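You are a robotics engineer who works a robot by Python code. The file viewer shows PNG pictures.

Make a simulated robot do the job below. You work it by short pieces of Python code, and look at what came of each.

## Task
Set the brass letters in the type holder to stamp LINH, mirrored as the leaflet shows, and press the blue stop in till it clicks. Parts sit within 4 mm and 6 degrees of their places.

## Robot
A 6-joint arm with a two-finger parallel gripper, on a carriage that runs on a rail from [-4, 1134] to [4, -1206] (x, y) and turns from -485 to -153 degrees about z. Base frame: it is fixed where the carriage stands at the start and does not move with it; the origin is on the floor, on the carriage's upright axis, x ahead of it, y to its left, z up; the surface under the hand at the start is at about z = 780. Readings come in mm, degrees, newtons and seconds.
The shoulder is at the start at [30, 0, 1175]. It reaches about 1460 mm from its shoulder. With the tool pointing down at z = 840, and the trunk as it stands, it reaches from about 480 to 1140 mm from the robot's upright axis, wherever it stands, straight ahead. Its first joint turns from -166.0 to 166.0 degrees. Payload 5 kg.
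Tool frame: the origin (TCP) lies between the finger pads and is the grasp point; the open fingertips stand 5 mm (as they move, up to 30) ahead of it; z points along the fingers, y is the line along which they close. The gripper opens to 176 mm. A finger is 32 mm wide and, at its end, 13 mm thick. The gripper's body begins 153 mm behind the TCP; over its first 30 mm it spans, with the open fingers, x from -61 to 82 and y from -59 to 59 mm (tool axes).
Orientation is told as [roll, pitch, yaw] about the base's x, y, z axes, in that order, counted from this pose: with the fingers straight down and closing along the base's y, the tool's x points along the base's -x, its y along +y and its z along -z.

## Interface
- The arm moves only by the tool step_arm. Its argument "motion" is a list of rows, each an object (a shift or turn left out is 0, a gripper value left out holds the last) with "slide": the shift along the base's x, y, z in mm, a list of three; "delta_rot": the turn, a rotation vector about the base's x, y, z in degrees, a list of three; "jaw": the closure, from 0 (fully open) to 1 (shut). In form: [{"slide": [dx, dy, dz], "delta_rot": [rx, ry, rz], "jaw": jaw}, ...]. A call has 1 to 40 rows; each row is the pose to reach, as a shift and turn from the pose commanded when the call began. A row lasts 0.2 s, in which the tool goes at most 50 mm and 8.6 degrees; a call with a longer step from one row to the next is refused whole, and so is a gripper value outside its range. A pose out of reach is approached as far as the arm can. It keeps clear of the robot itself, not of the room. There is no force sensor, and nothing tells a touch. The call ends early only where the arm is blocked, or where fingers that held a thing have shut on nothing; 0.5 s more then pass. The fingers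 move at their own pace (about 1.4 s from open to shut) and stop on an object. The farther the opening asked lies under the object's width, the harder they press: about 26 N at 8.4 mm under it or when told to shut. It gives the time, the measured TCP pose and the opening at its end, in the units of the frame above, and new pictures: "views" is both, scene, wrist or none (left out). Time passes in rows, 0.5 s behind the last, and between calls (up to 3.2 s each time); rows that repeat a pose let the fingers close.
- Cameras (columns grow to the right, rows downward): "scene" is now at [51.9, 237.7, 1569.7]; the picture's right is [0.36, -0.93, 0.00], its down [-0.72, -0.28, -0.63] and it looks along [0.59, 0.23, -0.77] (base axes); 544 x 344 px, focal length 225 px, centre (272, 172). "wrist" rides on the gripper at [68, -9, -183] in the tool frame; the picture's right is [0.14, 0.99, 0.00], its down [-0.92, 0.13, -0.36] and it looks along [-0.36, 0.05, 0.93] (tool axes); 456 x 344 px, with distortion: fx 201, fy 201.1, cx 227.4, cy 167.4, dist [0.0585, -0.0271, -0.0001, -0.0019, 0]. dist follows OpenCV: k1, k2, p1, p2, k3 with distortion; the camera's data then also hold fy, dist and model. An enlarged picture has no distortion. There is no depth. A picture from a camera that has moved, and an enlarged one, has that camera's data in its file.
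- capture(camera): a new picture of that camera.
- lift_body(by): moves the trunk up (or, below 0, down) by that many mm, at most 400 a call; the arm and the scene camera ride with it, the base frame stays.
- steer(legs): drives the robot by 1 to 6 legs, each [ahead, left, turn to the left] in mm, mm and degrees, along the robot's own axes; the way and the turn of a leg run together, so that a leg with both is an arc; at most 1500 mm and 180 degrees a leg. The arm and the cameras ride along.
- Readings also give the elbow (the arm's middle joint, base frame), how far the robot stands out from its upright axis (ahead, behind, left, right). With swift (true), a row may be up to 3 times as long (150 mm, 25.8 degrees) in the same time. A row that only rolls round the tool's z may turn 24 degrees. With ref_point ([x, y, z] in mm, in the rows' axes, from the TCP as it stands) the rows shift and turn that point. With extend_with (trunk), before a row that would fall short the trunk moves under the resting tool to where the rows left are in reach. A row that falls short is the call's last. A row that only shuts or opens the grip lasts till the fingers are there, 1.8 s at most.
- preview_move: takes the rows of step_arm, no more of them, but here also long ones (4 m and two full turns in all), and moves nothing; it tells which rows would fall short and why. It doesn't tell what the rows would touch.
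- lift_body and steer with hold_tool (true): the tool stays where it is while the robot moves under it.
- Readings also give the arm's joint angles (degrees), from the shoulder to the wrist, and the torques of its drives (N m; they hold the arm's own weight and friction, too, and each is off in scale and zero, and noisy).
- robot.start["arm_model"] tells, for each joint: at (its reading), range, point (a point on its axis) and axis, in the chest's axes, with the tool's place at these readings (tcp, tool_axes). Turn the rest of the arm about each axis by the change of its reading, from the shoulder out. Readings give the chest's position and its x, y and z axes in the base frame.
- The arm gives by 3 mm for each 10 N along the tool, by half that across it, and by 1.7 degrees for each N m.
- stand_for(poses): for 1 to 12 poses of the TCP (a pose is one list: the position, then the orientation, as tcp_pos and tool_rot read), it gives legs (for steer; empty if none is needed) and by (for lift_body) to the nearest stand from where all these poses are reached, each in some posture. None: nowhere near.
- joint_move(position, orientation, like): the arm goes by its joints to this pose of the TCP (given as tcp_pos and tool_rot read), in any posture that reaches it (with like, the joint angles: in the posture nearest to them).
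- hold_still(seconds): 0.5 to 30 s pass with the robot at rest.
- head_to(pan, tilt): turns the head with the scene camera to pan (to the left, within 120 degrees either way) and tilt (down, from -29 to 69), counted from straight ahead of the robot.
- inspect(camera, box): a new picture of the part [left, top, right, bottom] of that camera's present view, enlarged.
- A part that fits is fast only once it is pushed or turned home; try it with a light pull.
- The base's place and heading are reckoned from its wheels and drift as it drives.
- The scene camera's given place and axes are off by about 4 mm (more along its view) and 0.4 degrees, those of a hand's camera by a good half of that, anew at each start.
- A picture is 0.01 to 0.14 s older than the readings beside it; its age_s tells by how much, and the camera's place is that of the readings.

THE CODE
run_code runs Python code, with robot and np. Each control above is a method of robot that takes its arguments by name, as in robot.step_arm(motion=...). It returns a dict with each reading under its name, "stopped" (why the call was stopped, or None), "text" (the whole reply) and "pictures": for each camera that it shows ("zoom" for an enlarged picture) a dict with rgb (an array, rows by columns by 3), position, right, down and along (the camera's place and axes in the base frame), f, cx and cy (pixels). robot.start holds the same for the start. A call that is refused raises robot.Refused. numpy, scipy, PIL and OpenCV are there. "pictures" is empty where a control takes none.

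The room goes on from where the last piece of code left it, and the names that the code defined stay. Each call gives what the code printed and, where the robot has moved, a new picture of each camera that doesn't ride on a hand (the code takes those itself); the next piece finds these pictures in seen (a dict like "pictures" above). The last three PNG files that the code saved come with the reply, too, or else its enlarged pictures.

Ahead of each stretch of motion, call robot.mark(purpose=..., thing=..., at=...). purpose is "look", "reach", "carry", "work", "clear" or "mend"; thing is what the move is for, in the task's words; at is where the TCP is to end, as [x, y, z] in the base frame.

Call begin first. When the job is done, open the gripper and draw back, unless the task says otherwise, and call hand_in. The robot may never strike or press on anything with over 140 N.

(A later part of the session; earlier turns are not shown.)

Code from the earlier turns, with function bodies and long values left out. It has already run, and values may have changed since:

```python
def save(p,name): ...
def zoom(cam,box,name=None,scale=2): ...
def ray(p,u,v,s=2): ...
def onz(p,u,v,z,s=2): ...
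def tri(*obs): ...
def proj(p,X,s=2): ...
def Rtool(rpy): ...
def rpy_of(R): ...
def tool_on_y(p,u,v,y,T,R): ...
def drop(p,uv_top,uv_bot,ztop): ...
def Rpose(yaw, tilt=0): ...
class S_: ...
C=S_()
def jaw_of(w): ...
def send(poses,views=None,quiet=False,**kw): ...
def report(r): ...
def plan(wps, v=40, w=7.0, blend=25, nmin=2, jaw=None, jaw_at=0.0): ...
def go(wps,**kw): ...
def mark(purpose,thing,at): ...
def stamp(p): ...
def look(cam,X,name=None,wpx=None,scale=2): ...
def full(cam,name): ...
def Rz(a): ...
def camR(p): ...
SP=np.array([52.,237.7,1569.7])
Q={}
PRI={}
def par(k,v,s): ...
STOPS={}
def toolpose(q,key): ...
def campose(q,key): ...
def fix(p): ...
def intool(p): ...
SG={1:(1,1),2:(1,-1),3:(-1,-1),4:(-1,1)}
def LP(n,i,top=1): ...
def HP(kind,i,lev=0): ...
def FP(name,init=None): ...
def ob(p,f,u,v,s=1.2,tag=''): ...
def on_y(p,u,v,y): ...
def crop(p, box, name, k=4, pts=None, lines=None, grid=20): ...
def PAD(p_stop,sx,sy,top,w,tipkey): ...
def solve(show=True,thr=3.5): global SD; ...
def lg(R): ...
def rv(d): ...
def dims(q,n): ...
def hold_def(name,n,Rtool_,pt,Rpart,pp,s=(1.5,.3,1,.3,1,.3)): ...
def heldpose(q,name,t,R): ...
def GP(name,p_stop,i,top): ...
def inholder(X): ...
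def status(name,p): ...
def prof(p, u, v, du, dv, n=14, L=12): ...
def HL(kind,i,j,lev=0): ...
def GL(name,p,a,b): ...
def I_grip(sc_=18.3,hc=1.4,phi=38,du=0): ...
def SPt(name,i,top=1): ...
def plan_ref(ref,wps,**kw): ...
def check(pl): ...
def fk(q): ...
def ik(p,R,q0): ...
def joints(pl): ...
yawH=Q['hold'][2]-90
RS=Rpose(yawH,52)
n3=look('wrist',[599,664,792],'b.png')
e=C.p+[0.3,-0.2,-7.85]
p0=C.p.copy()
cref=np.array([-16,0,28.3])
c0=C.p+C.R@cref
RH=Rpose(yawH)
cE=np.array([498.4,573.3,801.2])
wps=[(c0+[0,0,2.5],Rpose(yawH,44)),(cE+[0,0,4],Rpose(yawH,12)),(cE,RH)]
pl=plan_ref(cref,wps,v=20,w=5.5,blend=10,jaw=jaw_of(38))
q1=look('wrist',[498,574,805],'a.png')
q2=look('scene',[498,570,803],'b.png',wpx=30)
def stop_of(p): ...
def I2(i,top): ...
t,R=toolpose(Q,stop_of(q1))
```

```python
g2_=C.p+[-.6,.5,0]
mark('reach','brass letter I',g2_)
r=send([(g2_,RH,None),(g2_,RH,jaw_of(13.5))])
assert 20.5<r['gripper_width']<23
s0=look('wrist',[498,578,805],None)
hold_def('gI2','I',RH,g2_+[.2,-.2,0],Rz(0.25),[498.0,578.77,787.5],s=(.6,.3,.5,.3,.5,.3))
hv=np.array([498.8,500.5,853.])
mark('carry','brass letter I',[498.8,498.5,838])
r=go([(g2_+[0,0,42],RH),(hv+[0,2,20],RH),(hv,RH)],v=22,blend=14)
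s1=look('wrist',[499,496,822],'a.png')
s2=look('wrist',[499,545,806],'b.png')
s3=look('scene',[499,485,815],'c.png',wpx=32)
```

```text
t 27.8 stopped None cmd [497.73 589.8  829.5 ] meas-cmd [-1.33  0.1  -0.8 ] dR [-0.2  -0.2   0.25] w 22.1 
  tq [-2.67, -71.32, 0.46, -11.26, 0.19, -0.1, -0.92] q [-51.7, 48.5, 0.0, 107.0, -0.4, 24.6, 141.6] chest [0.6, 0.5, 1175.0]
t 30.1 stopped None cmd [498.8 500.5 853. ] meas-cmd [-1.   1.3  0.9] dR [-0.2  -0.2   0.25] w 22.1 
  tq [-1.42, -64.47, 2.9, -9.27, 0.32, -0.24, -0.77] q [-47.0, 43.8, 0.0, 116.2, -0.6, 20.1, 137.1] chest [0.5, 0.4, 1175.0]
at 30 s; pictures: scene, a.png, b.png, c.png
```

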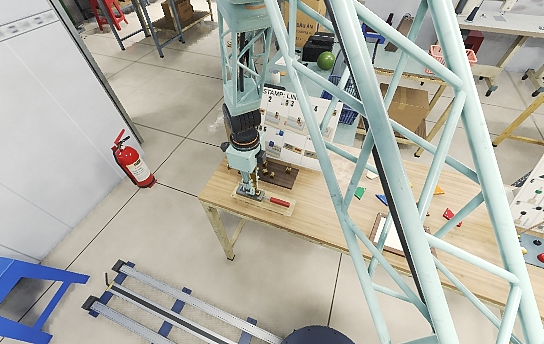

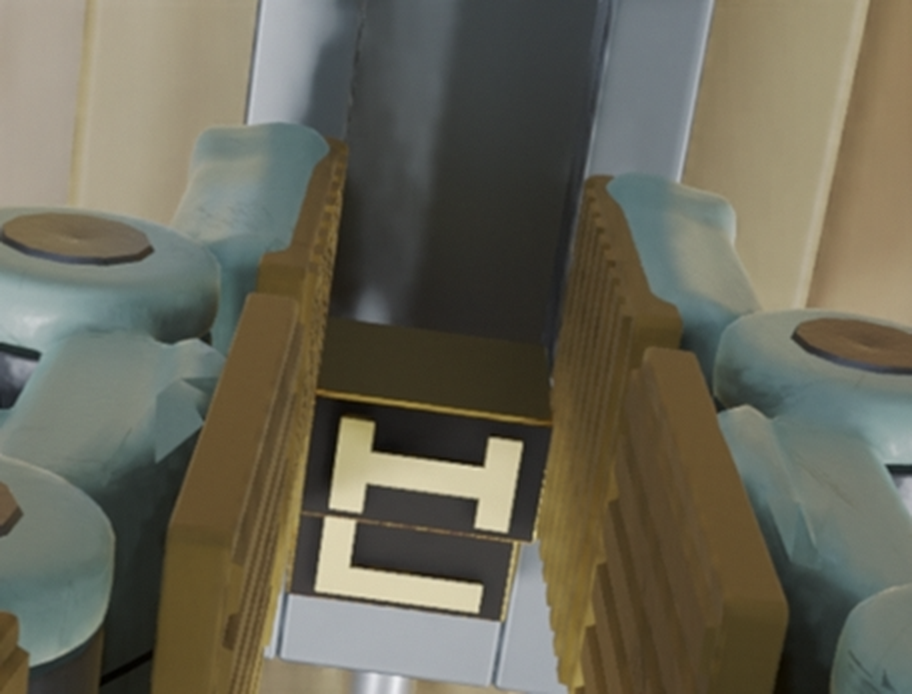

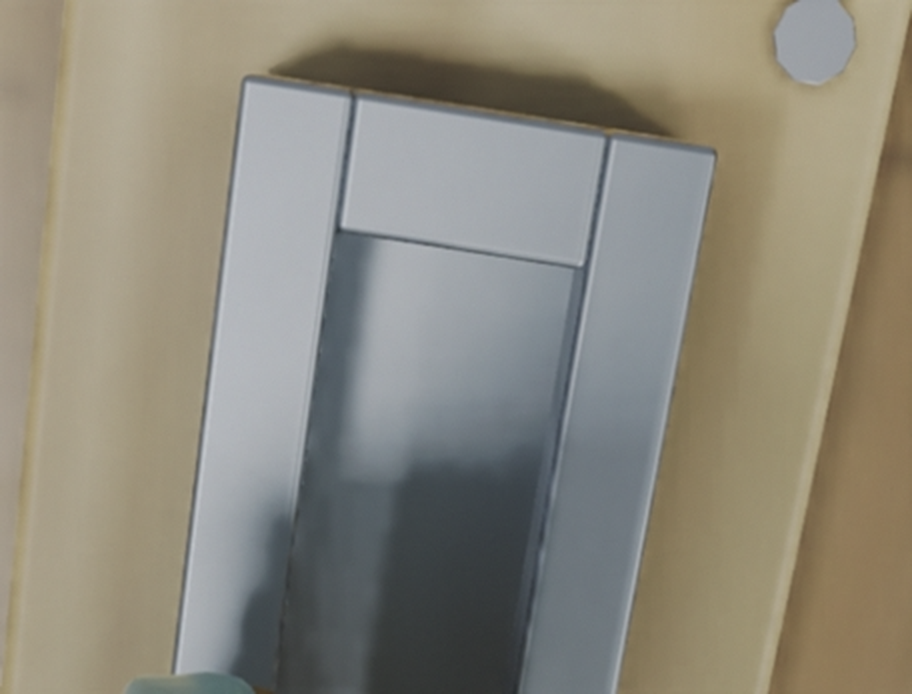

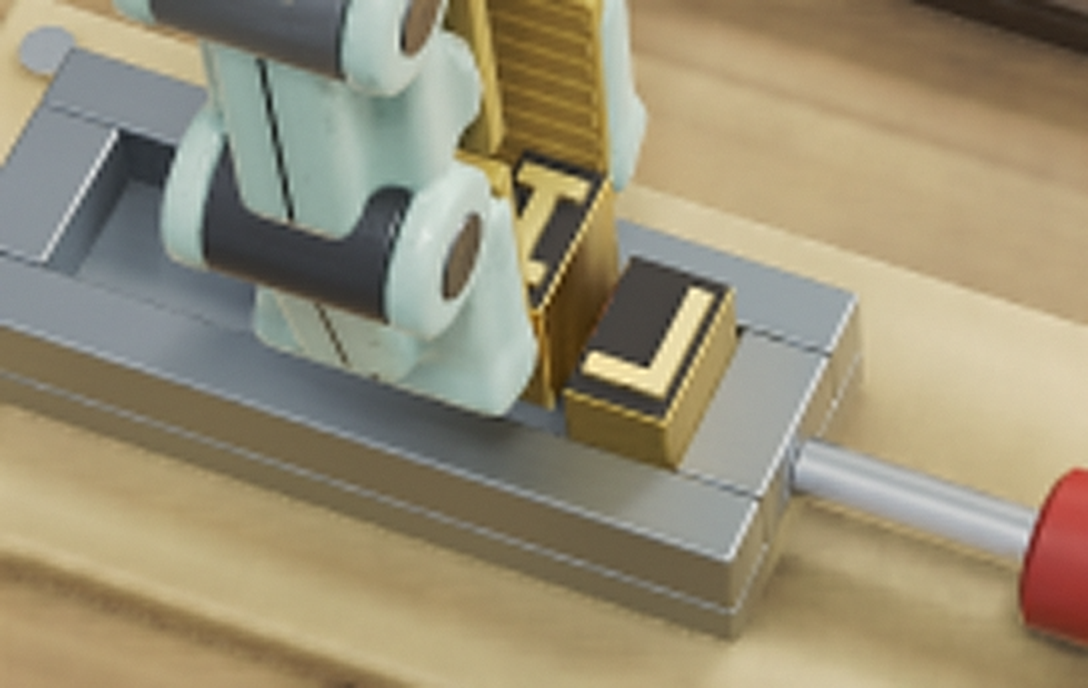

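```python
def ends(p,uvs,s=1.2):
    for f,uv in zip([HP('out',4),HP('out',1),HP('seam',4),HP('seam',1),HP('in',4),HP('in',1)],uvs):
        if uv: ob(p,f,*uv,s,'ends')
ends(s2,[(243,74),(718,149),(354,91),(609,131.5),(337,230),(585,267.5)]); ob(s2,FP('screwFL'),815,41,1.5)
for f,uv in [(GP('gI2',s1,4,1),(316,389.5)),(GP('gI2',s1,1,1),(552,422)),(GP('gI2',s1,2,1),(534,544)),(GP('gI2',s1,3,1),(301,513)),(GP('gI2',s1,1,0),(546,346)),(GP('gI2',s1,4,0),(327,317)),(HP('seam',3),(277,658)),(HP('seam',2),(494,686)),(SPt('sL',2),(503,622))]: ob(s1,f,*uv,1.3,'s1')
for f,uv in [(GP('gI2',s1,2,1),(608,177)),(GP('gI2',s1,3,1),(536,315)),(GP('gI2',s1,3,0),(553,411)),(SPt('sL',1),(632,254)),(SPt('sL',2),(735,287)),(SPt('sL',3),(665,423)),(SPt('sL',4),(562,389)),(HP('out',2),(858,296)),(HP('out',3),(731,563))]: ob(s3,f,*uv,2.5,'s3')
solve(show=['hold','hdim','gI2','I','L','sL',stop_of(s1)],thr=4.5); status('gI2',s1); print([inholder(SPt('sL',i)(Q)) for i in SG])
for nm,p,u,v,du in [('outL',s1,253,60,-.11),('outR',s1,702,70,-.16)]: print(nm,u,v,prof(p,u,v,du,1,n=9))
for k in (('out',3,4),('out',1,2)):
    A,B=[proj(fix(s1),f(Q)) for f in HL(*k)]; print([A[0]+(B[0]-A[0])*(y-A[1])/(B[1]-A[1]) for y in (60,70)])
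```

```text
rms px 1.45 [(132, 'padsc', [0.1, 4.9]), (227, 'n3', [-2.1, 5.2]), (229, 'n3', [4.4, -1.8]), (237, 'q1', [-6.3, -1.9]), (249, 'q2', [-4.7, 0.3]), (269, 's3', [5.1, -1.9])]
hold [498.6  510.96   0.23 807.04] +- [0.2  0.19 0.05 0.29]
hdim [ 22.67  86.78  42.34 109.95  11.54  17.87] +- [0.05 0.12 0.07 0.12 0.12 0.5 ]
L [677.66 670.88  12.54  13.76] +- [0.24 0.23 0.25 0.07]
I [558.08 382.53  70.91  11.72] +- [0.23 0.23 0.22 0.08]
sL [ -0.33 -35.92  -0.37  -0.  ] +- [0.08 0.09 0.34 0.05]
gI2 [-10.93   0.05  41.97  -0.09  -0.21   0.04] +- [0.15 0.15 0.32 0.22 0.28 0.21]
st(np. [-0.38 -0.02  0.72 -0.22 -0.11  0.11] +- [0.24 0.24 0.26 0.07 0.07 0.05]
foot centre in holder [ -0.26 -21.51   4.42] rot [-0.43 -0.26  0.18] slot half [11.34 43.39]
   1 [ 10.49 -15.61   4.42]
   2 [ 10.53 -27.33   4.51]
   3 [-11.02 -27.4    4.41]
   4 [-11.05 -15.68   4.32]
[array([ 10.49, -29.1 ,  10.1 ]), array([ 10.4 , -42.87,  10.1 ]), array([-11.14, -42.73,  10.1 ]), array([-11.05, -28.97,  10.1 ])]
outL 253 60 [143, 144, 145, 145, 145, 141, 133, 122, 114, 118, 130, 151, 173, 187, 193, 190, 185, 182, 180]
outR 702 70 [139, 141, 145, 151, 158, 164, 164, 155, 139, 124, 115, 112, 113, 114, 115, 114, 114, 114, 114]
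[np.float64(252.9639277446481), np.float64(251.79292180162656)]
[np.float64(703.6612997195022), np.float64(701.8093578163172)]
at 30 s; pictures: none, as the robot has not moved
```

```python
def insert(dx,dy,dz,thing):
    p0=C.p.copy(); mark('carry',thing,p0+[dx,dy,-dz])
    return send([(p0+[dx,dy*ky,-dz*kz],C.R,None) for ky,kz in [(0,.1),(0,.28),(.15,.5),(.5,.73),(.85,.91),(1,1)]])
r=insert(.15,-1.25,15.7,'brass letter I')
u1=look('wrist',[499,496,810],'a.png')
u2=look('wrist',[499,545,806],'b.png')
u3=look('scene',[499,485,815],'c.png',wpx=32)
```

```text
t 31.6 stopped None cmd [498.95 499.25 837.3 ] meas-cmd [-0.85 -0.55 -0.1 ] dR [-0.3  -0.2   0.25] w 22.1 
  tq [-1.92, -66.92, 0.83, -9.5, 0.17, -0.42, -0.8] q [-46.9, 45.1, 0.0, 116.2, -0.6, 18.8, 137.0] chest [0.7, 0.6, 1175.0]
at 32 s; pictures: scene, a.png, b.png, c.png
```

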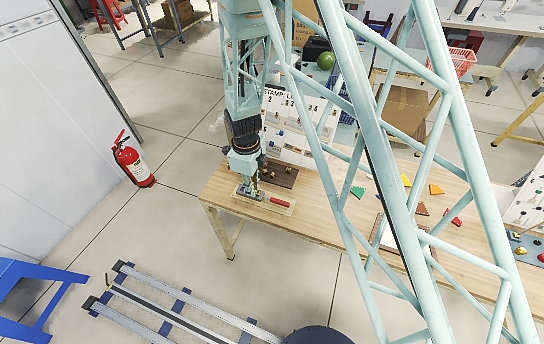

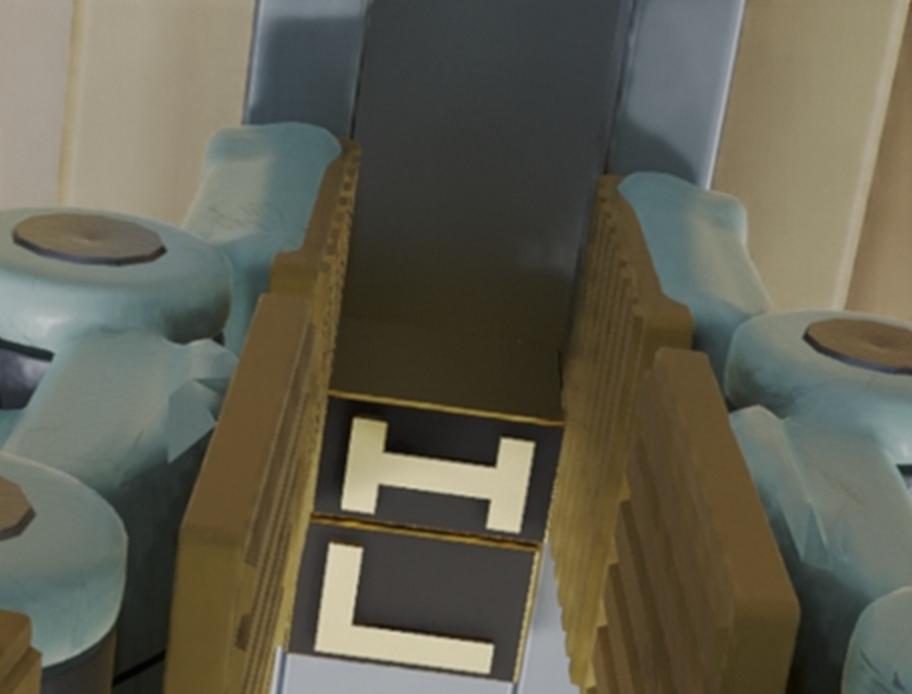

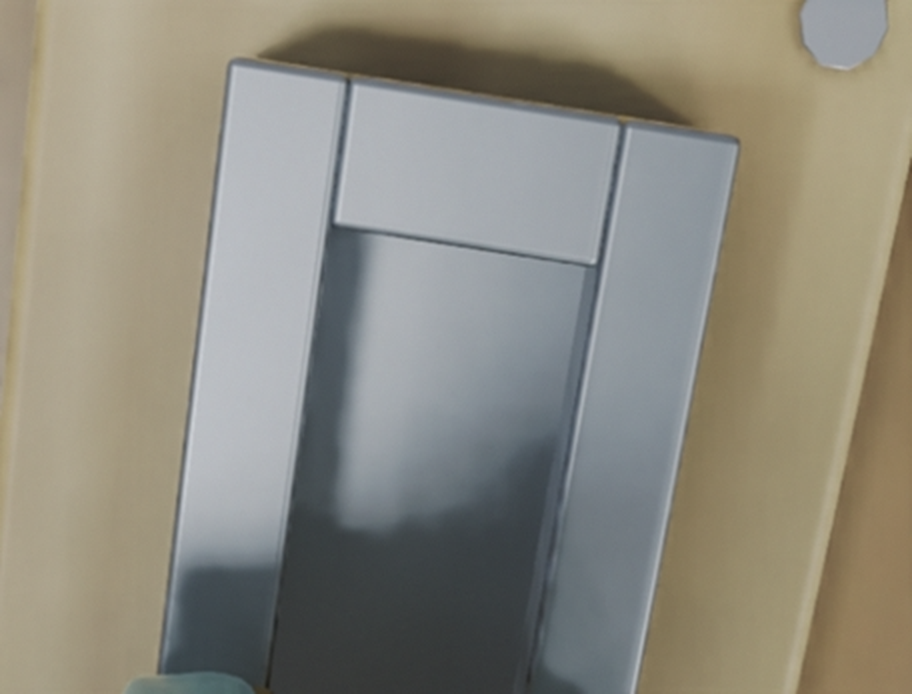

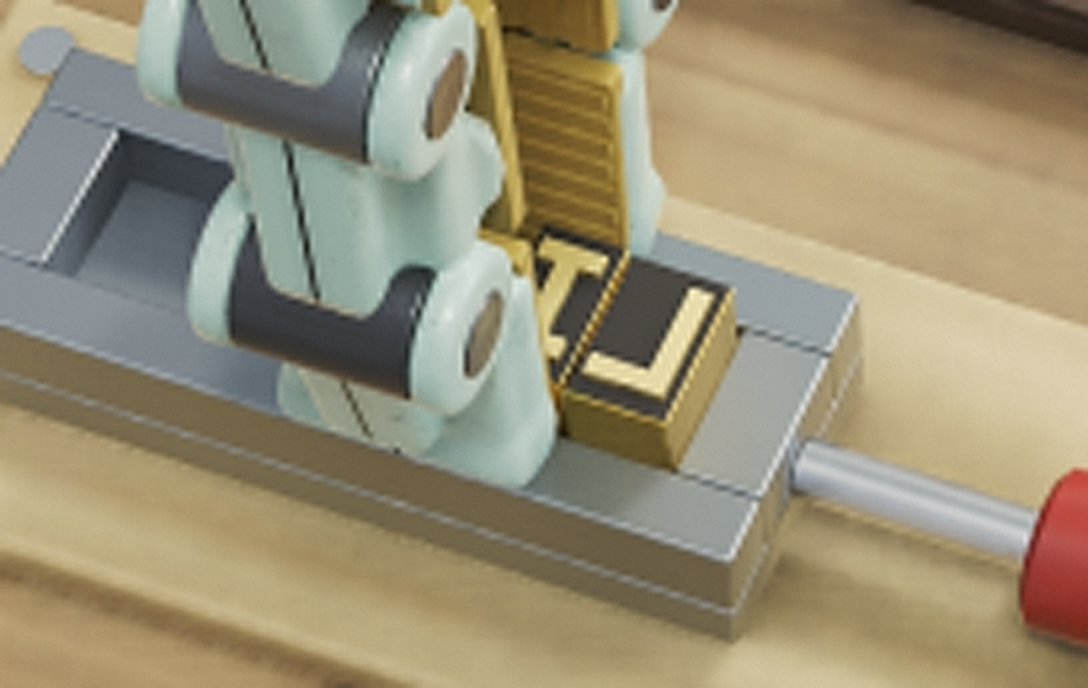

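```python
v=Q['N']; RN=Rpose(v[2]+90); vN=Rz(v[2]+90)@[1,0,0]
gN=np.array([v[0],v[1],829.1])+vN*7.7; print(v,gN,Q['zt'],Q['tray'],Q['h'])
mark('clear','brass letter I',C.p+[0,0,30])
send([(C.p+[0,0,.3],RH,jaw_of(32))]+[(C.p+[0,0,dz],RH,None) for dz in (5,16,28)],quiet=True)
mark('reach','brass letter N',gN)
pl=plan([(gN+[0,0,48],RN),(gN+[0,0,24],RN)],v=20,w=8.2,blend=15); check(pl)
r=send(pl)
v1=look('wrist',[v[0],v[1],810],'a.png',wpx=90)
v2=look('scene',[620,495,815],'b.png',wpx=40)
v3=look('scene',[499,500,812],'c.png',wpx=36)
```

```text
[619.35 494.44 -46.05  17.84] [624.9  499.79 829.1 ] [779.48] [7.83] [21.64]
20 max step 12.4 8.0
t 37.7 stopped None cmd [624.9  499.79 853.1 ] meas-cmd [-0.6  -0.09  0.6 ] dR [ 0.15  0.28 -0.05] w 31.9 
  tq [-3.26, -73.37, 1.74, -12.54, 0.23, -0.36, -0.69] q [-40.0, 47.9, 0.0, 103.4, 0.5, 28.8, -4.4] chest [0.6, 0.5, 1175.0]
at 38 s; pictures: scene, a.png, b.png, c.png
```

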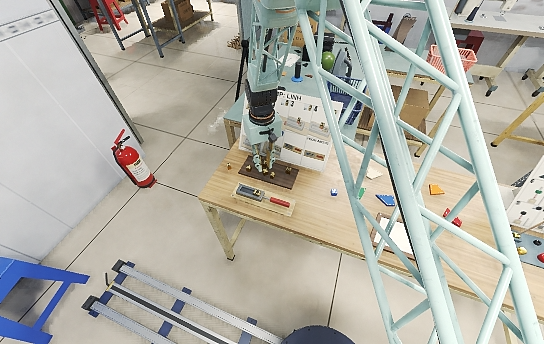

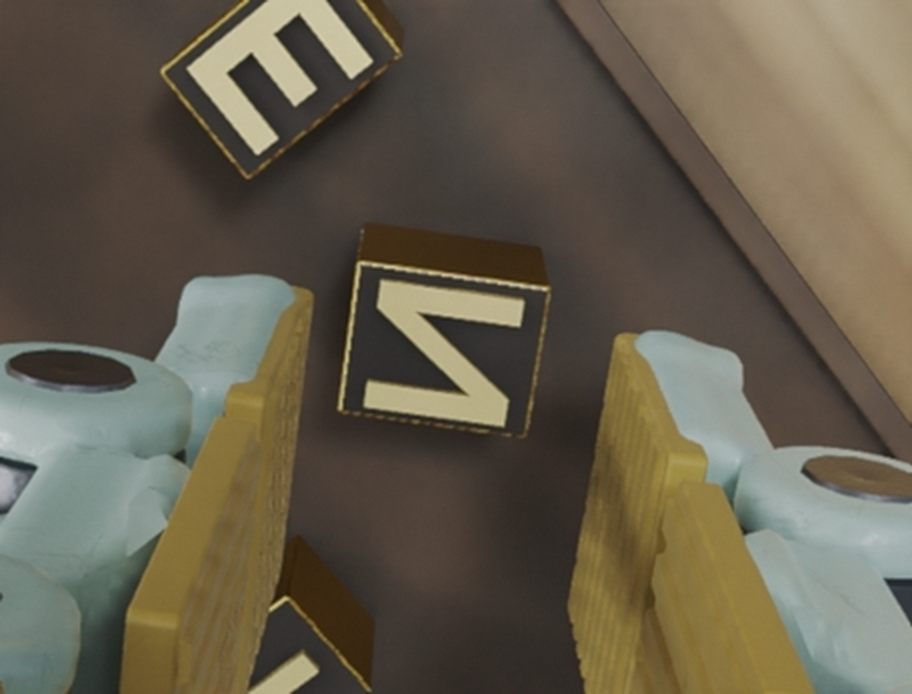

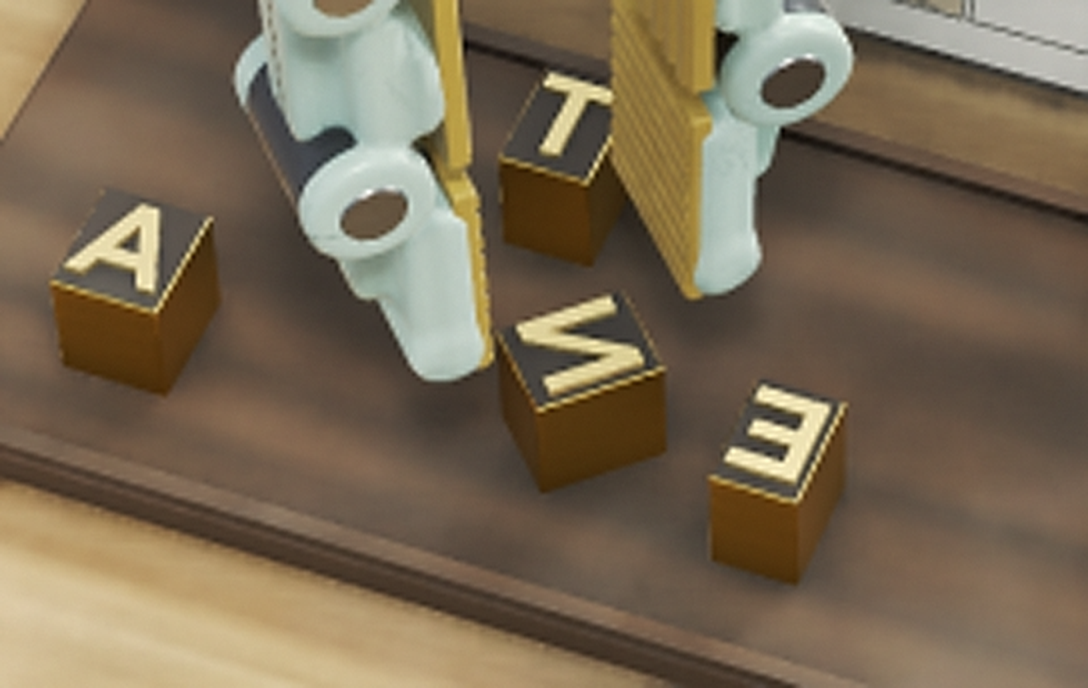

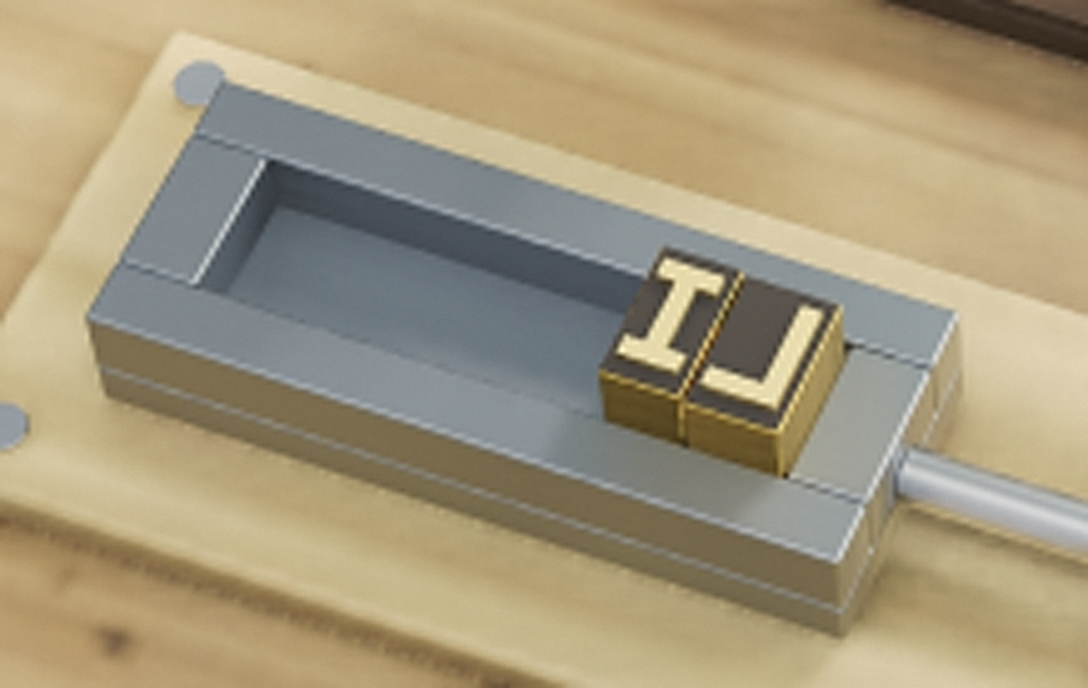

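```python
par('sI',[0,-22.7,0,0],[1,3,3,.05])
for i,uv in [(1,(665,245)),(2,(740,270)),(3,(679,398)),(4,(599,372))]: ob(v3,SPt('sI',i),*uv,2,'v3')
for i,uv in [(2,(841,303)),(3,(780,432))]: ob(v3,SPt('sL',i),*uv,2,'v3')
ends(u2,[(230,57),(740,137),(350,75),(623,119),(332,225),(598.5,265)])
for f,uv in [(SPt('sI',4),(328,390)),(SPt('sI',1),(564,422)),(SPt('sI',2),(545,544)),(SPt('sI',3),(312,513)),(SPt('sL',2),(518,683)),(SPt('sL',3),(288,653))]: ob(u1,f,*uv,2.5,'u1')
for i,t,uv in [(2,1,(356,260)),(3,1,(551,287)),(4,1,(526,438)),(1,1,(338,412)),(2,0,(363,222)),(3,0,(542,247))]: ob(v1,LP('N',i,t),*uv,1.2,'v1')
for i,t,uv in [(1,1,(623,291)),(2,1,(665,367)),(3,1,(537,410)),(4,1,(497,333)),(2,0,(666,451)),(3,0,(543,492))]: ob(v2,LP('N',i,t),*uv,2,'v2')
par('tip32',28.8,.6)
ob(v1,PAD(v1,1,-1,0,31.9,'tip32'),314,291,2.5,'pad32'); ob(v1,PAD(v1,1,1,0,31.9,'tip32'),615,332,2.5,'pad32')
ob(v2,PAD(v1,1,-1,0,31.9,'tip32'),690,300,2.5,'pad32s'); ob(v2,PAD(v1,1,1,0,31.9,'tip32'),494,365,2.5,'pad32s')
solve(show=['hold','hdim','N','H','sL','sI','mount','tray','zt',stop_of(v1)],thr=4.5)
t,R=toolpose(Q,stop_of(v1)); print([R.T@(LP('N',i,1)(Q)-t) for i in SG])
```

```text
rms px 1.46 [(132, 'padsc', [-0.0, 4.9]), (227, 'n3', [-2.0, 5.1]), (230, 'n3', [-1.2, -4.4]), (237, 'q1', [-6.2, -2.0]), (249, 'q2', [-4.9, 0.2]), (269, 's3', [5.2, -1.8]), (309, 'pad32s', [-4.4, 0.9])]
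zt [779.54] +- [0.28]
mount [ 0.52 -0.43  0.81  0.05  0.21 -0.09] +- [0.2  0.22 0.33 0.04 0.05 0.05]
hold [498.68 510.86   0.23 807.12] +- [0.17 0.16 0.05 0.28]
hdim [ 22.66  86.78  42.34 109.99  11.49  17.89] +- [0.05 0.11 0.07 0.12 0.11 0.5 ]
tray [8.16] +- [0.2]
H [599.21 664.04  40.33  16.45] +- [0.19 0.18 0.2  0.09]
N [619.49 494.19 -46.08  17.78] +- [0.17 0.17 0.19 0.09]
sL [ -0.3  -35.96  -0.14   0.  ] +- [0.08 0.09 0.3  0.05]
sI [  0.12 -22.66   0.18   0.  ] +- [0.12 0.12 0.45 0.05]
st(np. [-0.35  0.23 -0.07  0.18  0.37 -0.12] +- [0.27 0.25 0.34 0.07 0.08 0.06]
[array([ -1.49, -11.93,  43.35]), array([ 16.29, -11.93,  43.39]), array([16.29,  9.64, 43.52]), array([-1.49,  9.64, 43.49])]
at 38 s; pictures: none, as the robot has not moved
```

```python
def grasp_target(n,p,off):
    t,R=toolpose(Q,stop_of(p)); top=np.mean([LP(n,i,1)(Q) for i in SG],0); tt=top-R@np.array(off)
    return C.p+tt-t,tt,R
gN,tt,Rt=grasp_target('N',v1,[7.7,0,20.1]); print(gN)
mark('reach','brass letter N',gN)
r=send(plan([(gN+[0,0,10],RN),(gN,RN)],v=10,blend=4)+[(gN,RN,jaw_of(13.5))])
assert 20.5<r['gripper_width']<23
hold_def('gN','N',Rt,tt,Rz(Q['N'][2]),np.mean([LP('N',i,0)(Q) for i in SG],0),s=(.6,.3,.5,.3,.5,.3))
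RP=Rpose(Q['hold'][2]+90)
def fromholder(x): v=Q['hold']; return np.array([v[0],v[1],v[3]])+Rz(v[2])@np.array(x,float)
yN=Q['sI'][1]+Q['I'][3]/2+Q['N'][3]/2
hv=fromholder([0,yN+2.0,4.5])-RP@Q['gN'][:3]+[.4,0,0]; print(hv)
mark('carry','brass letter N',hv+[0,-1.7,-16])
r=go([(gN+[0,0,48],RN),(hv+[0,2,24],RP),(hv,RP)],v=24,blend=14)
x1=look('wrist',hv+[0,-6,-25],'a.png')
x2=look('wrist',[499,468,808],'b.png')
x3=look('scene',[499,500,815],'c.png',wpx=36)
```

```text
[625.77 499.24 829.75]
t 39.7 stopped None cmd [625.77 499.24 829.75] meas-cmd [ 0.93 -0.84  0.65] dR [ 0.15  0.28 -0.05] w 22.3 
  tq [-1.36, -72.27, 0.44, -12.6, 0.21, -0.44, -0.95] q [-39.8, 49.6, 0.0, 103.3, 0.7, 27.2, -4.7] chest [0.6, 0.5, 1175.0]
[498.94 512.61 853.34]
t 42.6 stopped None cmd [498.94 512.61 853.34] meas-cmd [-1.34 -1.61  0.66] dR [-0.    0.2  -0.13] w 22.3 
  tq [-0.2, -67.09, 0.63, -11.33, 0.08, -0.27, -0.91] q [-47.5, 44.1, 0.0, 114.9, 0.3, 21.2, -42.9] chest [0.5, 0.4, 1175.0]
at 43 s; pictures: scene, a.png, b.png, c.png
```

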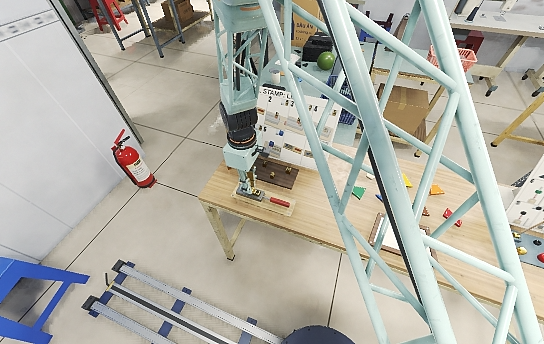

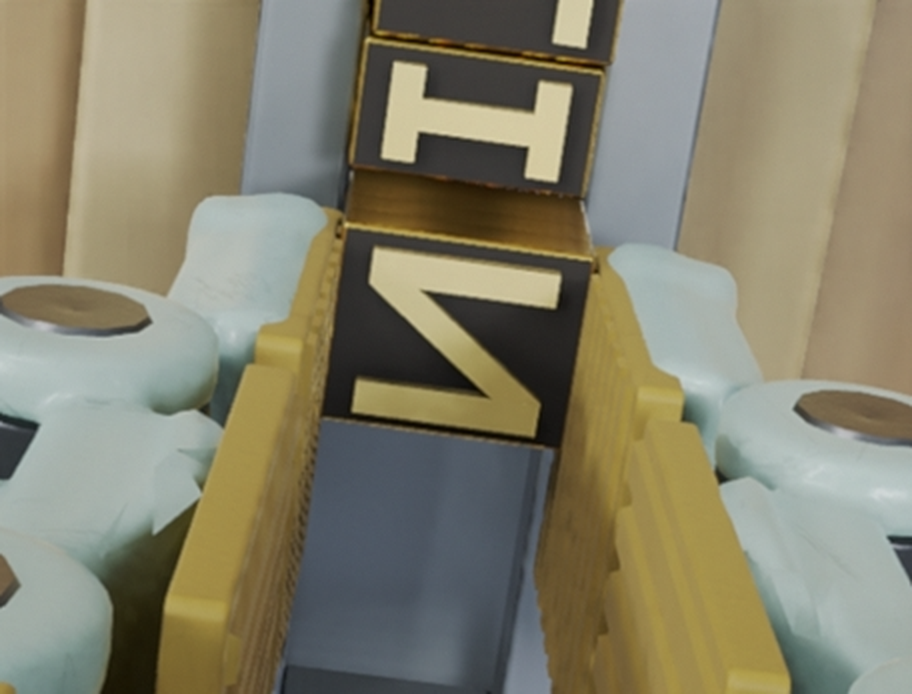

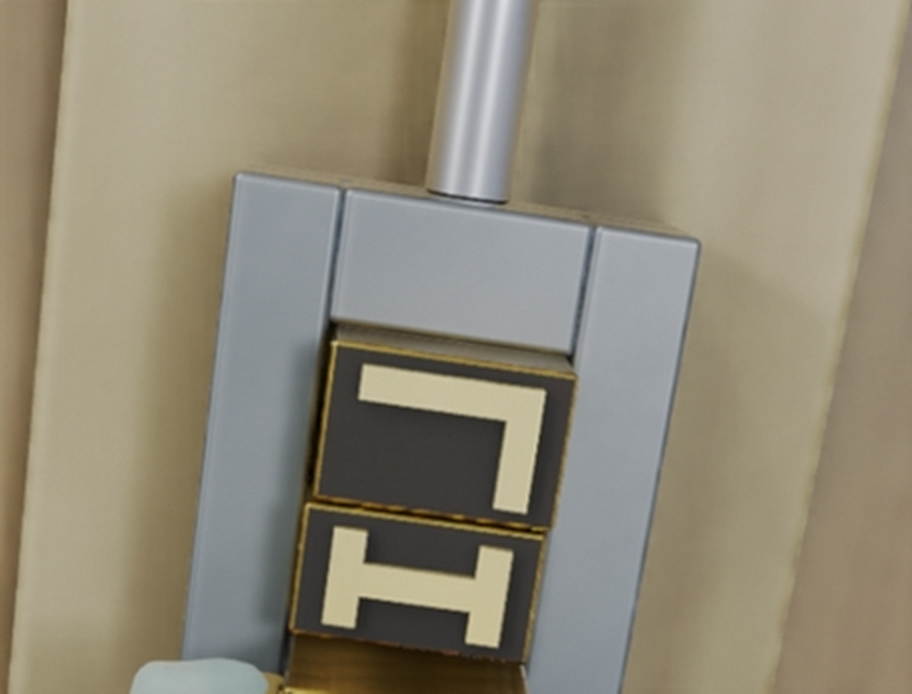

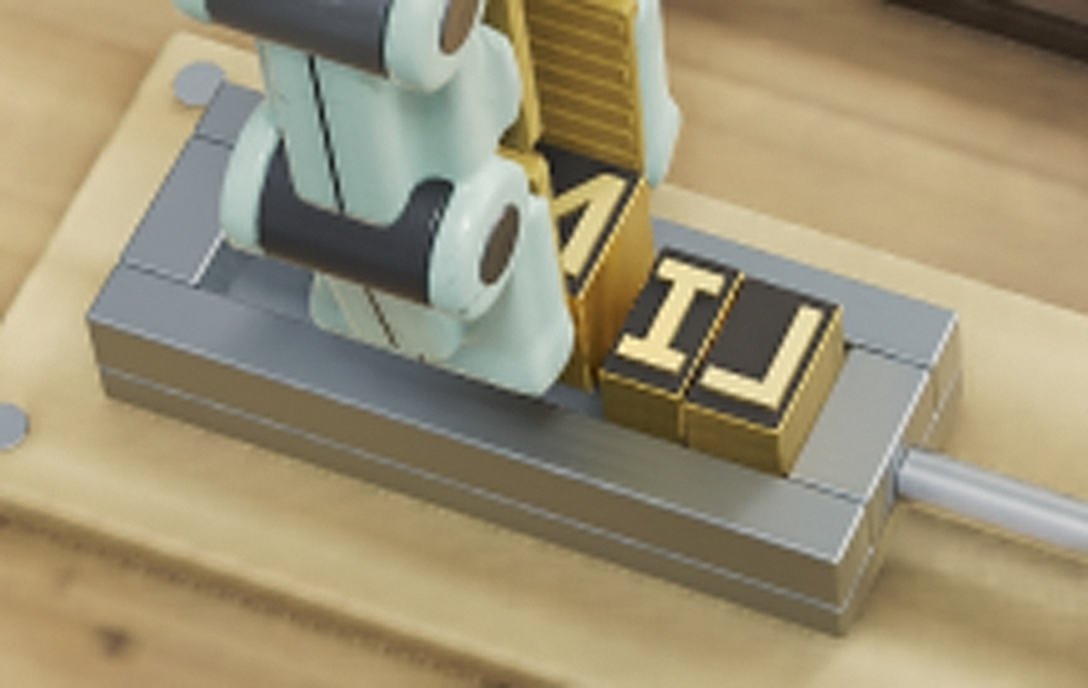

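```python
for f,uv in [(HP('out',2),(235,171)),(HP('out',3),(702,239)),(HP('seam',2),(345,187)),(HP('seam',3),(594,223.5)),(HP('in',2),(330,320)),(HP('in',3),(573,355)),(SPt('sL',2),(331,340)),(SPt('sL',3),(578,375)),(SPt('sL',4),(553,529)),(SPt('sL',1),(313,499)),(SPt('sI',2),(305,502)),(SPt('sI',3),(545,535)),(SPt('sI',4),(525,664)),(SPt('sI',1),(289,632))]: ob(x2,f,*uv,1.2,'x2')
for f,uv in [(GP('gN',x1,2,1),(343,221)),(GP('gN',x1,3,1),(593,257)),(GP('gN',x1,4,1),(559,450)),(GP('gN',x1,1,1),(320,418)),(SPt('sI',4),(585,198)),(SPt('sI',1),(349,167))]: ob(x1,f,*uv,1.3,'x1')
for f,uv in [(GP('gN',x1,2,1),(645,175)),(GP('gN',x1,3,1),(579,298)),(GP('gN',x1,3,0),(591,393))]: ob(x3,f,*uv,2.5,'x3')
for nm,p,u,v,du in [('outL',x1,251,100,-.11),('outR',x1,702,100,-.16)]: print(nm,u,v,prof(p,u,v,du,1,n=9))
solve(show=['hold','hdim','gN','N','sI','sL',stop_of(x1)],thr=4.5); status('gN',x1); print([inholder(SPt('sI',i)(Q)) for i in SG])
for k in (('out',3,4),('out',1,2)):
    A,B=[proj(fix(x1),f(Q)) for f in HL(*k)]; print([A[0]+(B[0]-A[0])*(y-A[1])/(B[1]-A[1]) for y in (100,)])
```

```text
outL 251 100 [109, 109, 109, 109, 109, 109, 109, 109, 111, 118, 128, 138, 144, 146, 147, 149, 151, 153, 153]
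outR 702 100 [161, 162, 163, 163, 161, 155, 143, 129, 116, 109, 111, 119, 128, 134, 135, 135, 134, 133, 133]
rms px 1.44 [(132, 'padsc', [-0.2, 4.8]), (227, 'n3', [-1.9, 5.0]), (230, 'n3', [-1.1, -4.4]), (237, 'q1', [-6.2, -2.0]), (249, 'q2', [-5.6, -0.1]), (269, 's3', [5.3, -1.7]), (309, 'pad32s', [-4.5, 1.0])]
hold [498.57 510.66   0.24 807.12] +- [0.15 0.15 0.05 0.26]
hdim [ 22.65  86.84  42.35 110.05  11.47  17.84] +- [0.05 0.11 0.07 0.12 0.11 0.5 ]
N [619.43 494.03 -46.06  17.77] +- [0.16 0.16 0.19 0.07]
sL [ -0.27 -35.94   0.22   0.  ] +- [0.06 0.06 0.2  0.05]
sI [  0.25 -22.59   0.25   0.  ] +- [0.06 0.07 0.21 0.05]
gN [ 7.98 -0.24 41.81 -0.1   0.03  0.06] +- [0.2  0.15 0.35 0.28 0.42 0.2 ]
st(np. [-0.04 -0.35  0.24  0.01  0.21 -0.13] +- [0.27 0.25 0.27 0.07 0.07 0.06]
foot centre in holder [ 0.13 -6.49  4.44] rot [ 0.09 -0.05 -0.12] slot half [11.33 43.42]
   1 [10.95  2.37  4.46]
   2 [ 10.91 -15.4    4.44]
   3 [-10.69 -15.35   4.42]
   4 [-10.66   2.42   4.44]
[array([ 11.03, -16.65,  10.16]), array([ 11.08, -28.43,  10.16]), array([-10.52, -28.53,  10.16]), array([-10.57, -16.74,  10.16])]
[np.float64(703.0144061643283)]
[np.float64(250.52432086579057)]
at 43 s; pictures: none, as the robot has not moved
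```

```python
r=insert(-.1,-.9,15.8,'brass letter N')
y1=look('wrist',C.p+[0,-8,-25],'a.png')
y3=look('scene',[499,500,815],'c.png',wpx=36)
```

```text
t 44.1 stopped None cmd [498.84 511.71 837.54] meas-cmd [ 0.06 -0.11  0.66] dR [-0.    0.2  -0.13] w 22.3 
  tq [-0.32, -67.13, 2.61, -10.33, 0.06, -0.32, -0.59] q [-47.5, 45.4, 0.0, 114.9, 0.3, 19.9, -42.9] chest [0.6, 0.5, 1175.0]
at 44 s; pictures: scene, a.png, c.png
```

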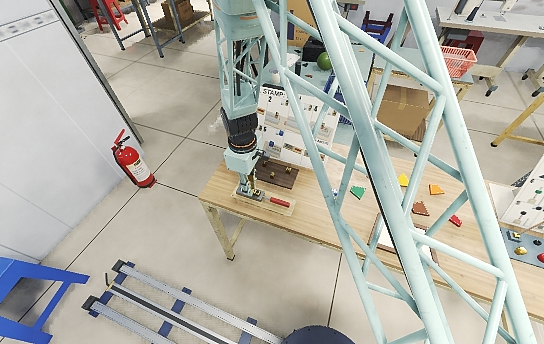

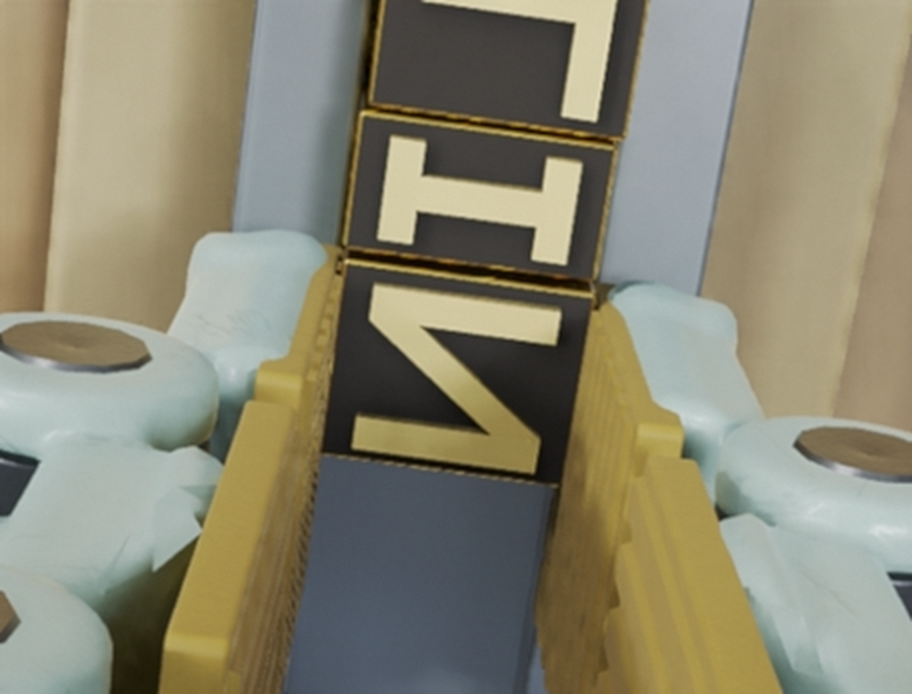

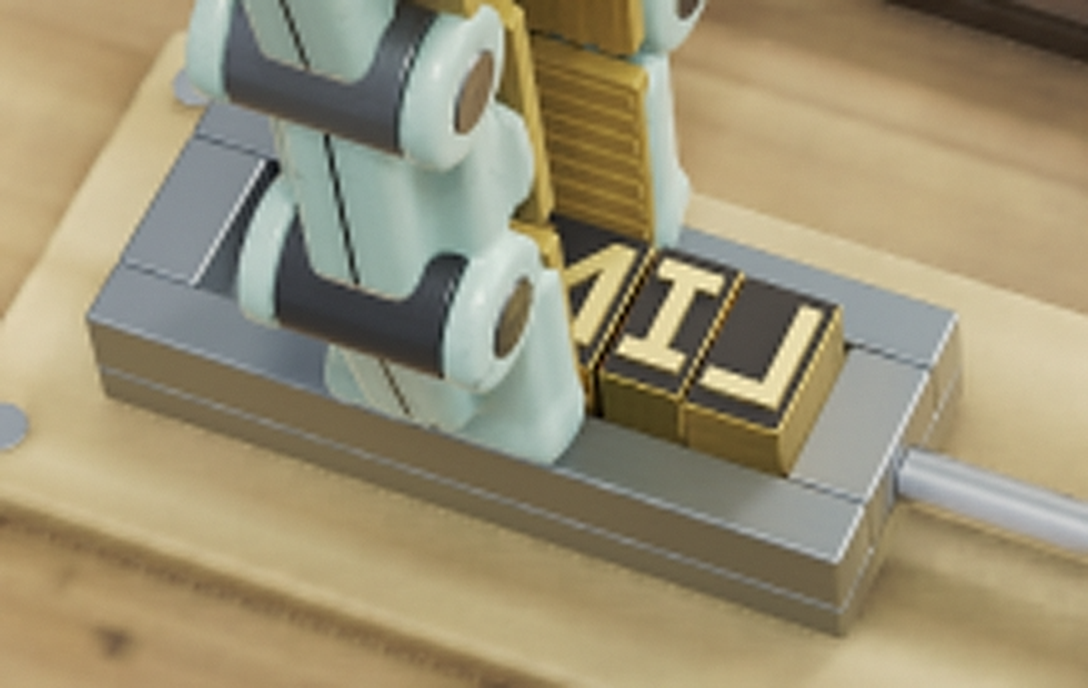

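```python
v=Q['H']; RHh=Rpose(v[2]+90); gH=np.array([v[0],v[1],821.3])+Rz(v[2]+90)@[8.3,0,0]; print(gH)
mark('clear','brass letter N',C.p+[0,0,30])
send([(C.p+[0,0,0],RP,jaw_of(32))]+[(C.p+[0,0,dz],RP,None) for dz in (5,16,28)],quiet=True)
mark('reach','brass letter H',gH)
r=go([(gH+[0,0,50],RHh),(gH+[0,0,24],RHh)],v=30,blend=15)
h1_=look('wrist',[v[0],v[1],803],'a.png',wpx=90)
h2_=look('scene',[v[0],v[1],808],'b.png',wpx=40)
h3_=look('scene',[499,500,812],'c.png',wpx=36)
```

```text
[593.73 670.24 821.3 ]
t 48.0 stopped None cmd [593.73 670.24 845.3 ] meas-cmd [-1.03  0.16 -0.9 ] dR [-0.08 -0.06  0.17] w 32.7 
  tq [-3.26, -79.6, 1.19, -17.87, 0.2, -0.03, -0.81] q [-50.0, 53.9, 0.0, 88.3, -0.1, 37.9, -80.4] chest [0.5, 0.4, 1175.0]
at 48 s; pictures: scene, a.png, b.png, c.png
```

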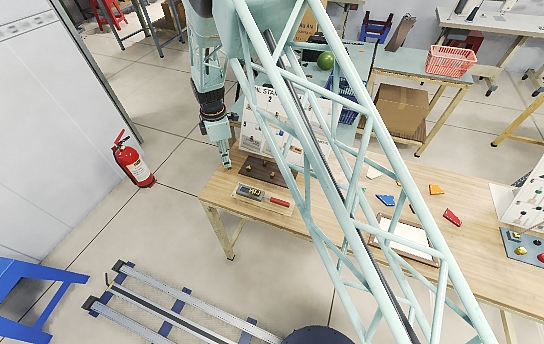

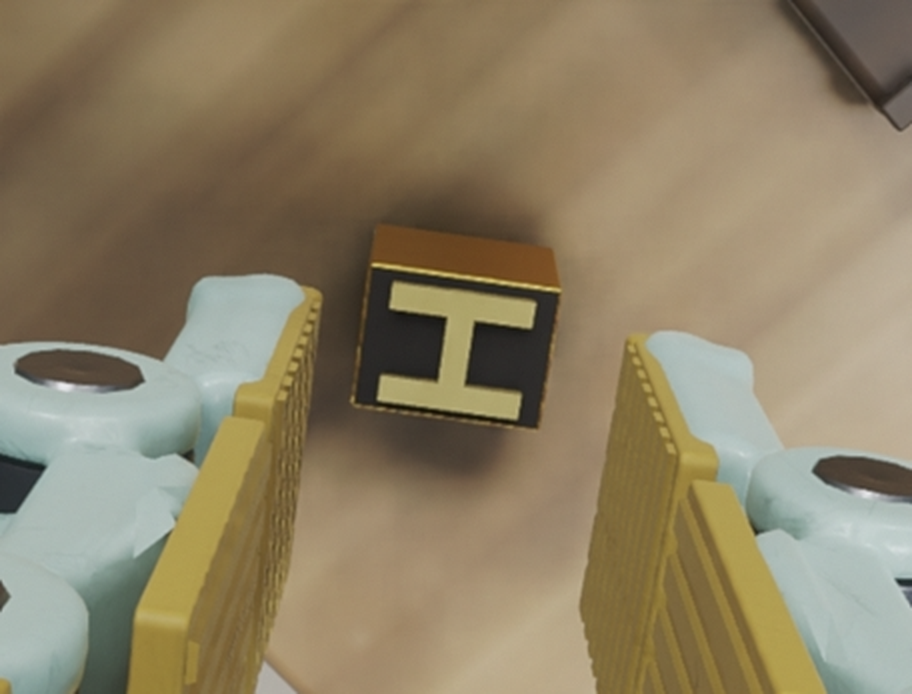

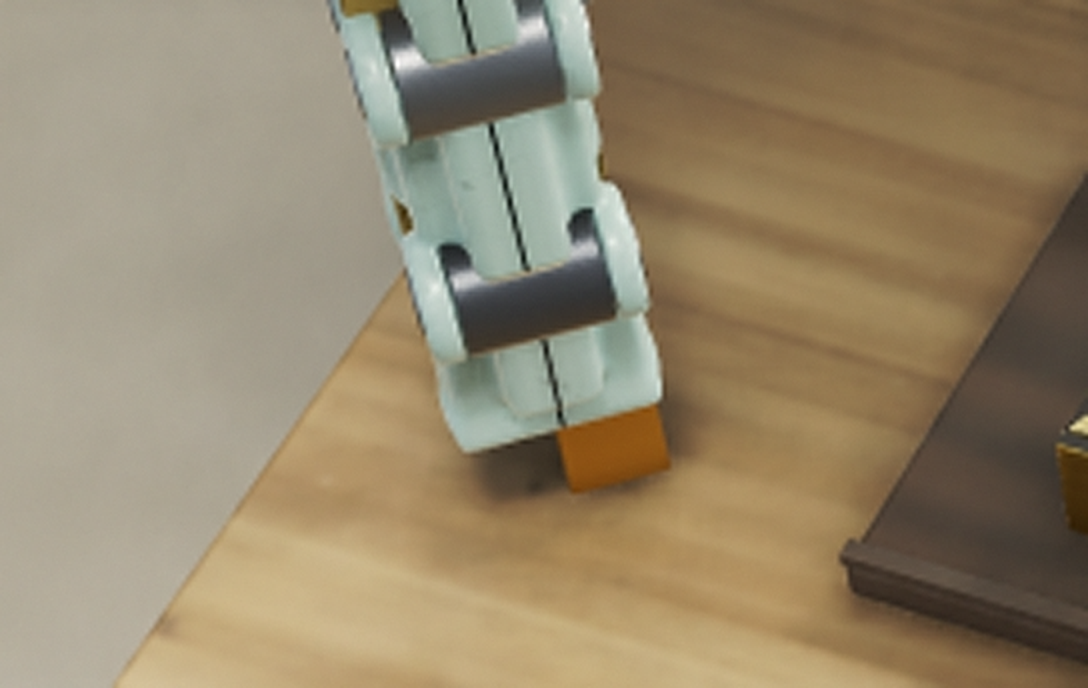

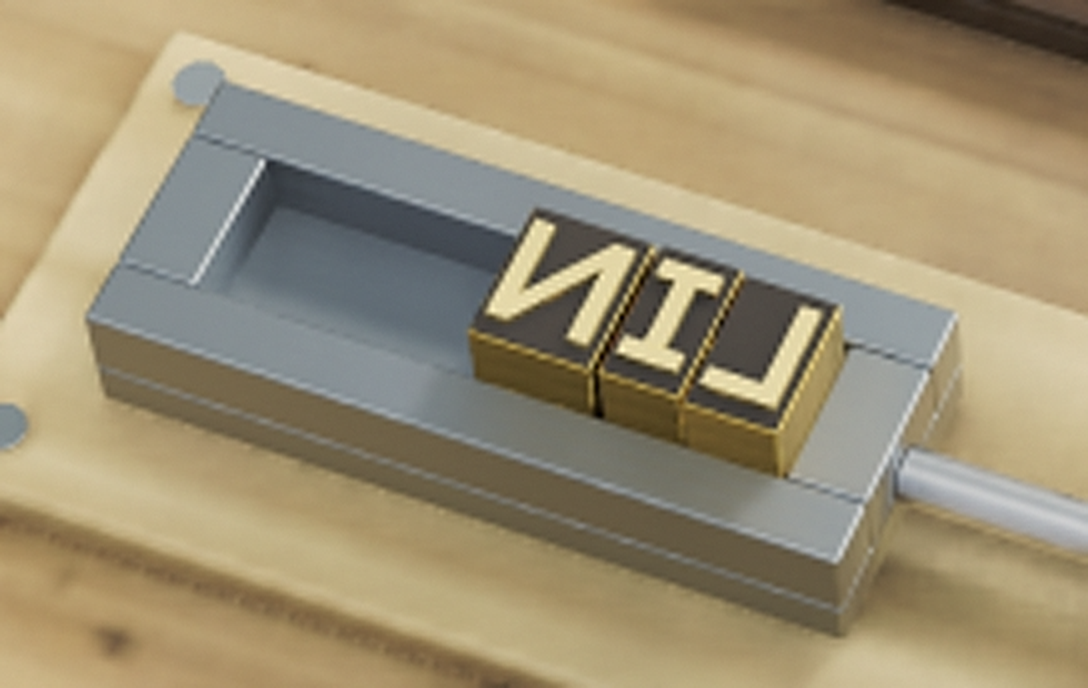

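```python
par('sN',[0,-7.2,0,0],[1,3,3,.05])
for i,uv in [(1,(537,205)),(2,(654,244)),(3,(590,370)),(4,(467,329))]: ob(h3_,SPt('sN',i),*uv,2,'h3')
for i,t,uv in [(2,1,(369,262)),(3,1,(562,289)),(4,1,(540,430)),(1,1,(350,404)),(2,0,(377,224)),(3,0,(554,250))]: ob(h1_,LP('H',i,t),*uv,1.2,'h1_')
ob(h1_,PAD(h1_,1,-1,0,32.5,'tip32'),323,290,2.5,'pad32'); ob(h1_,PAD(h1_,1,1,0,32.5,'tip32'),627,333,2.5,'pad32')
solve(show=['H','sN','zt',stop_of(h1_)],thr=5.5)
gH,tt,Rt=grasp_target('H',h1_,[8.3,0,20.1]); print(gH, gH-C.p)
assert np.linalg.norm(gH-C.p-[0,0,-24])<2.5
mark('reach','brass letter H',gH)
r=send(plan([(gH+[0,0,10],RHh),(gH,RHh)],v=10,blend=4)+[(gH,RHh,jaw_of(13.5))])
assert 20.5<r['gripper_width']<23
hold_def('gH','H',Rt,tt,Rz(Q['H'][2]),np.mean([LP('H',i,0)(Q) for i in SG],0),s=(.6,.3,.5,.3,.5,.3))
yH=Q['sN'][1]+Q['N'][3]/2+Q['H'][3]/2
hv=fromholder([0,yH+2.0,4.5])-RP@Q['gH'][:3]+[.3,0,0]; print(hv)
mark('carry','brass letter H',hv+[0,-2,-16])
r=go([(gH+[0,0,52],RHh),(hv+[0,2,24],RP),(hv,RP)],v=28,blend=14)
x1=look('wrist',hv+[0,-6,-25],'a.png')
x2=look('wrist',[499,478,808],'b.png')
x3=look('scene',[499,500,815],'c.png',wpx=36)
```

```text
rms px 1.42 [(237, 'q1', [-6.2, -2.0]), (269, 's3', [5.3, -1.6])]
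zt [779.57] +- [0.27]
H [599.07 664.03  40.35  16.49] +- [0.16 0.17 0.17 0.08]
sN [ 0.12 -6.78 -0.49  0.  ] +- [0.17 0.16 0.61 0.05]
st(np. [-0.23 -0.67 -0.66 -0.1  -0.01  0.09] +- [0.26 0.26 0.32 0.07 0.07 0.06]
[594.23 671.18 822.19] [  0.5    0.94 -23.11]
t 49.9 stopped None cmd [594.23 671.18 822.19] meas-cmd [-0.63 -0.78  0.31] dR [-0.08 -0.06  0.17] w 22.1 
  tq [-0.78, -79.46, 1.48, -15.26, 0.06, -0.38, -0.92] q [-50.0, 55.4, 0.0, 88.1, -0.1, 36.5, -80.3] chest [0.6, 0.5, 1175.0]
[498.74 531.33 853.37]
t 52.6 stopped None cmd [498.74 531.33 853.37] meas-cmd [-0.14  0.37  0.43] dR [-0.1   0.1  -0.03] w 22.1 
  tq [-2.44, -67.77, 0.44, -10.73, 0.05, -0.14, -0.81] q [-48.6, 44.7, 0.0, 113.0, -0.2, 22.4, -41.4] chest [0.5, 0.4, 1175.0]
at 53 s; pictures: scene, a.png, b.png, c.png
```

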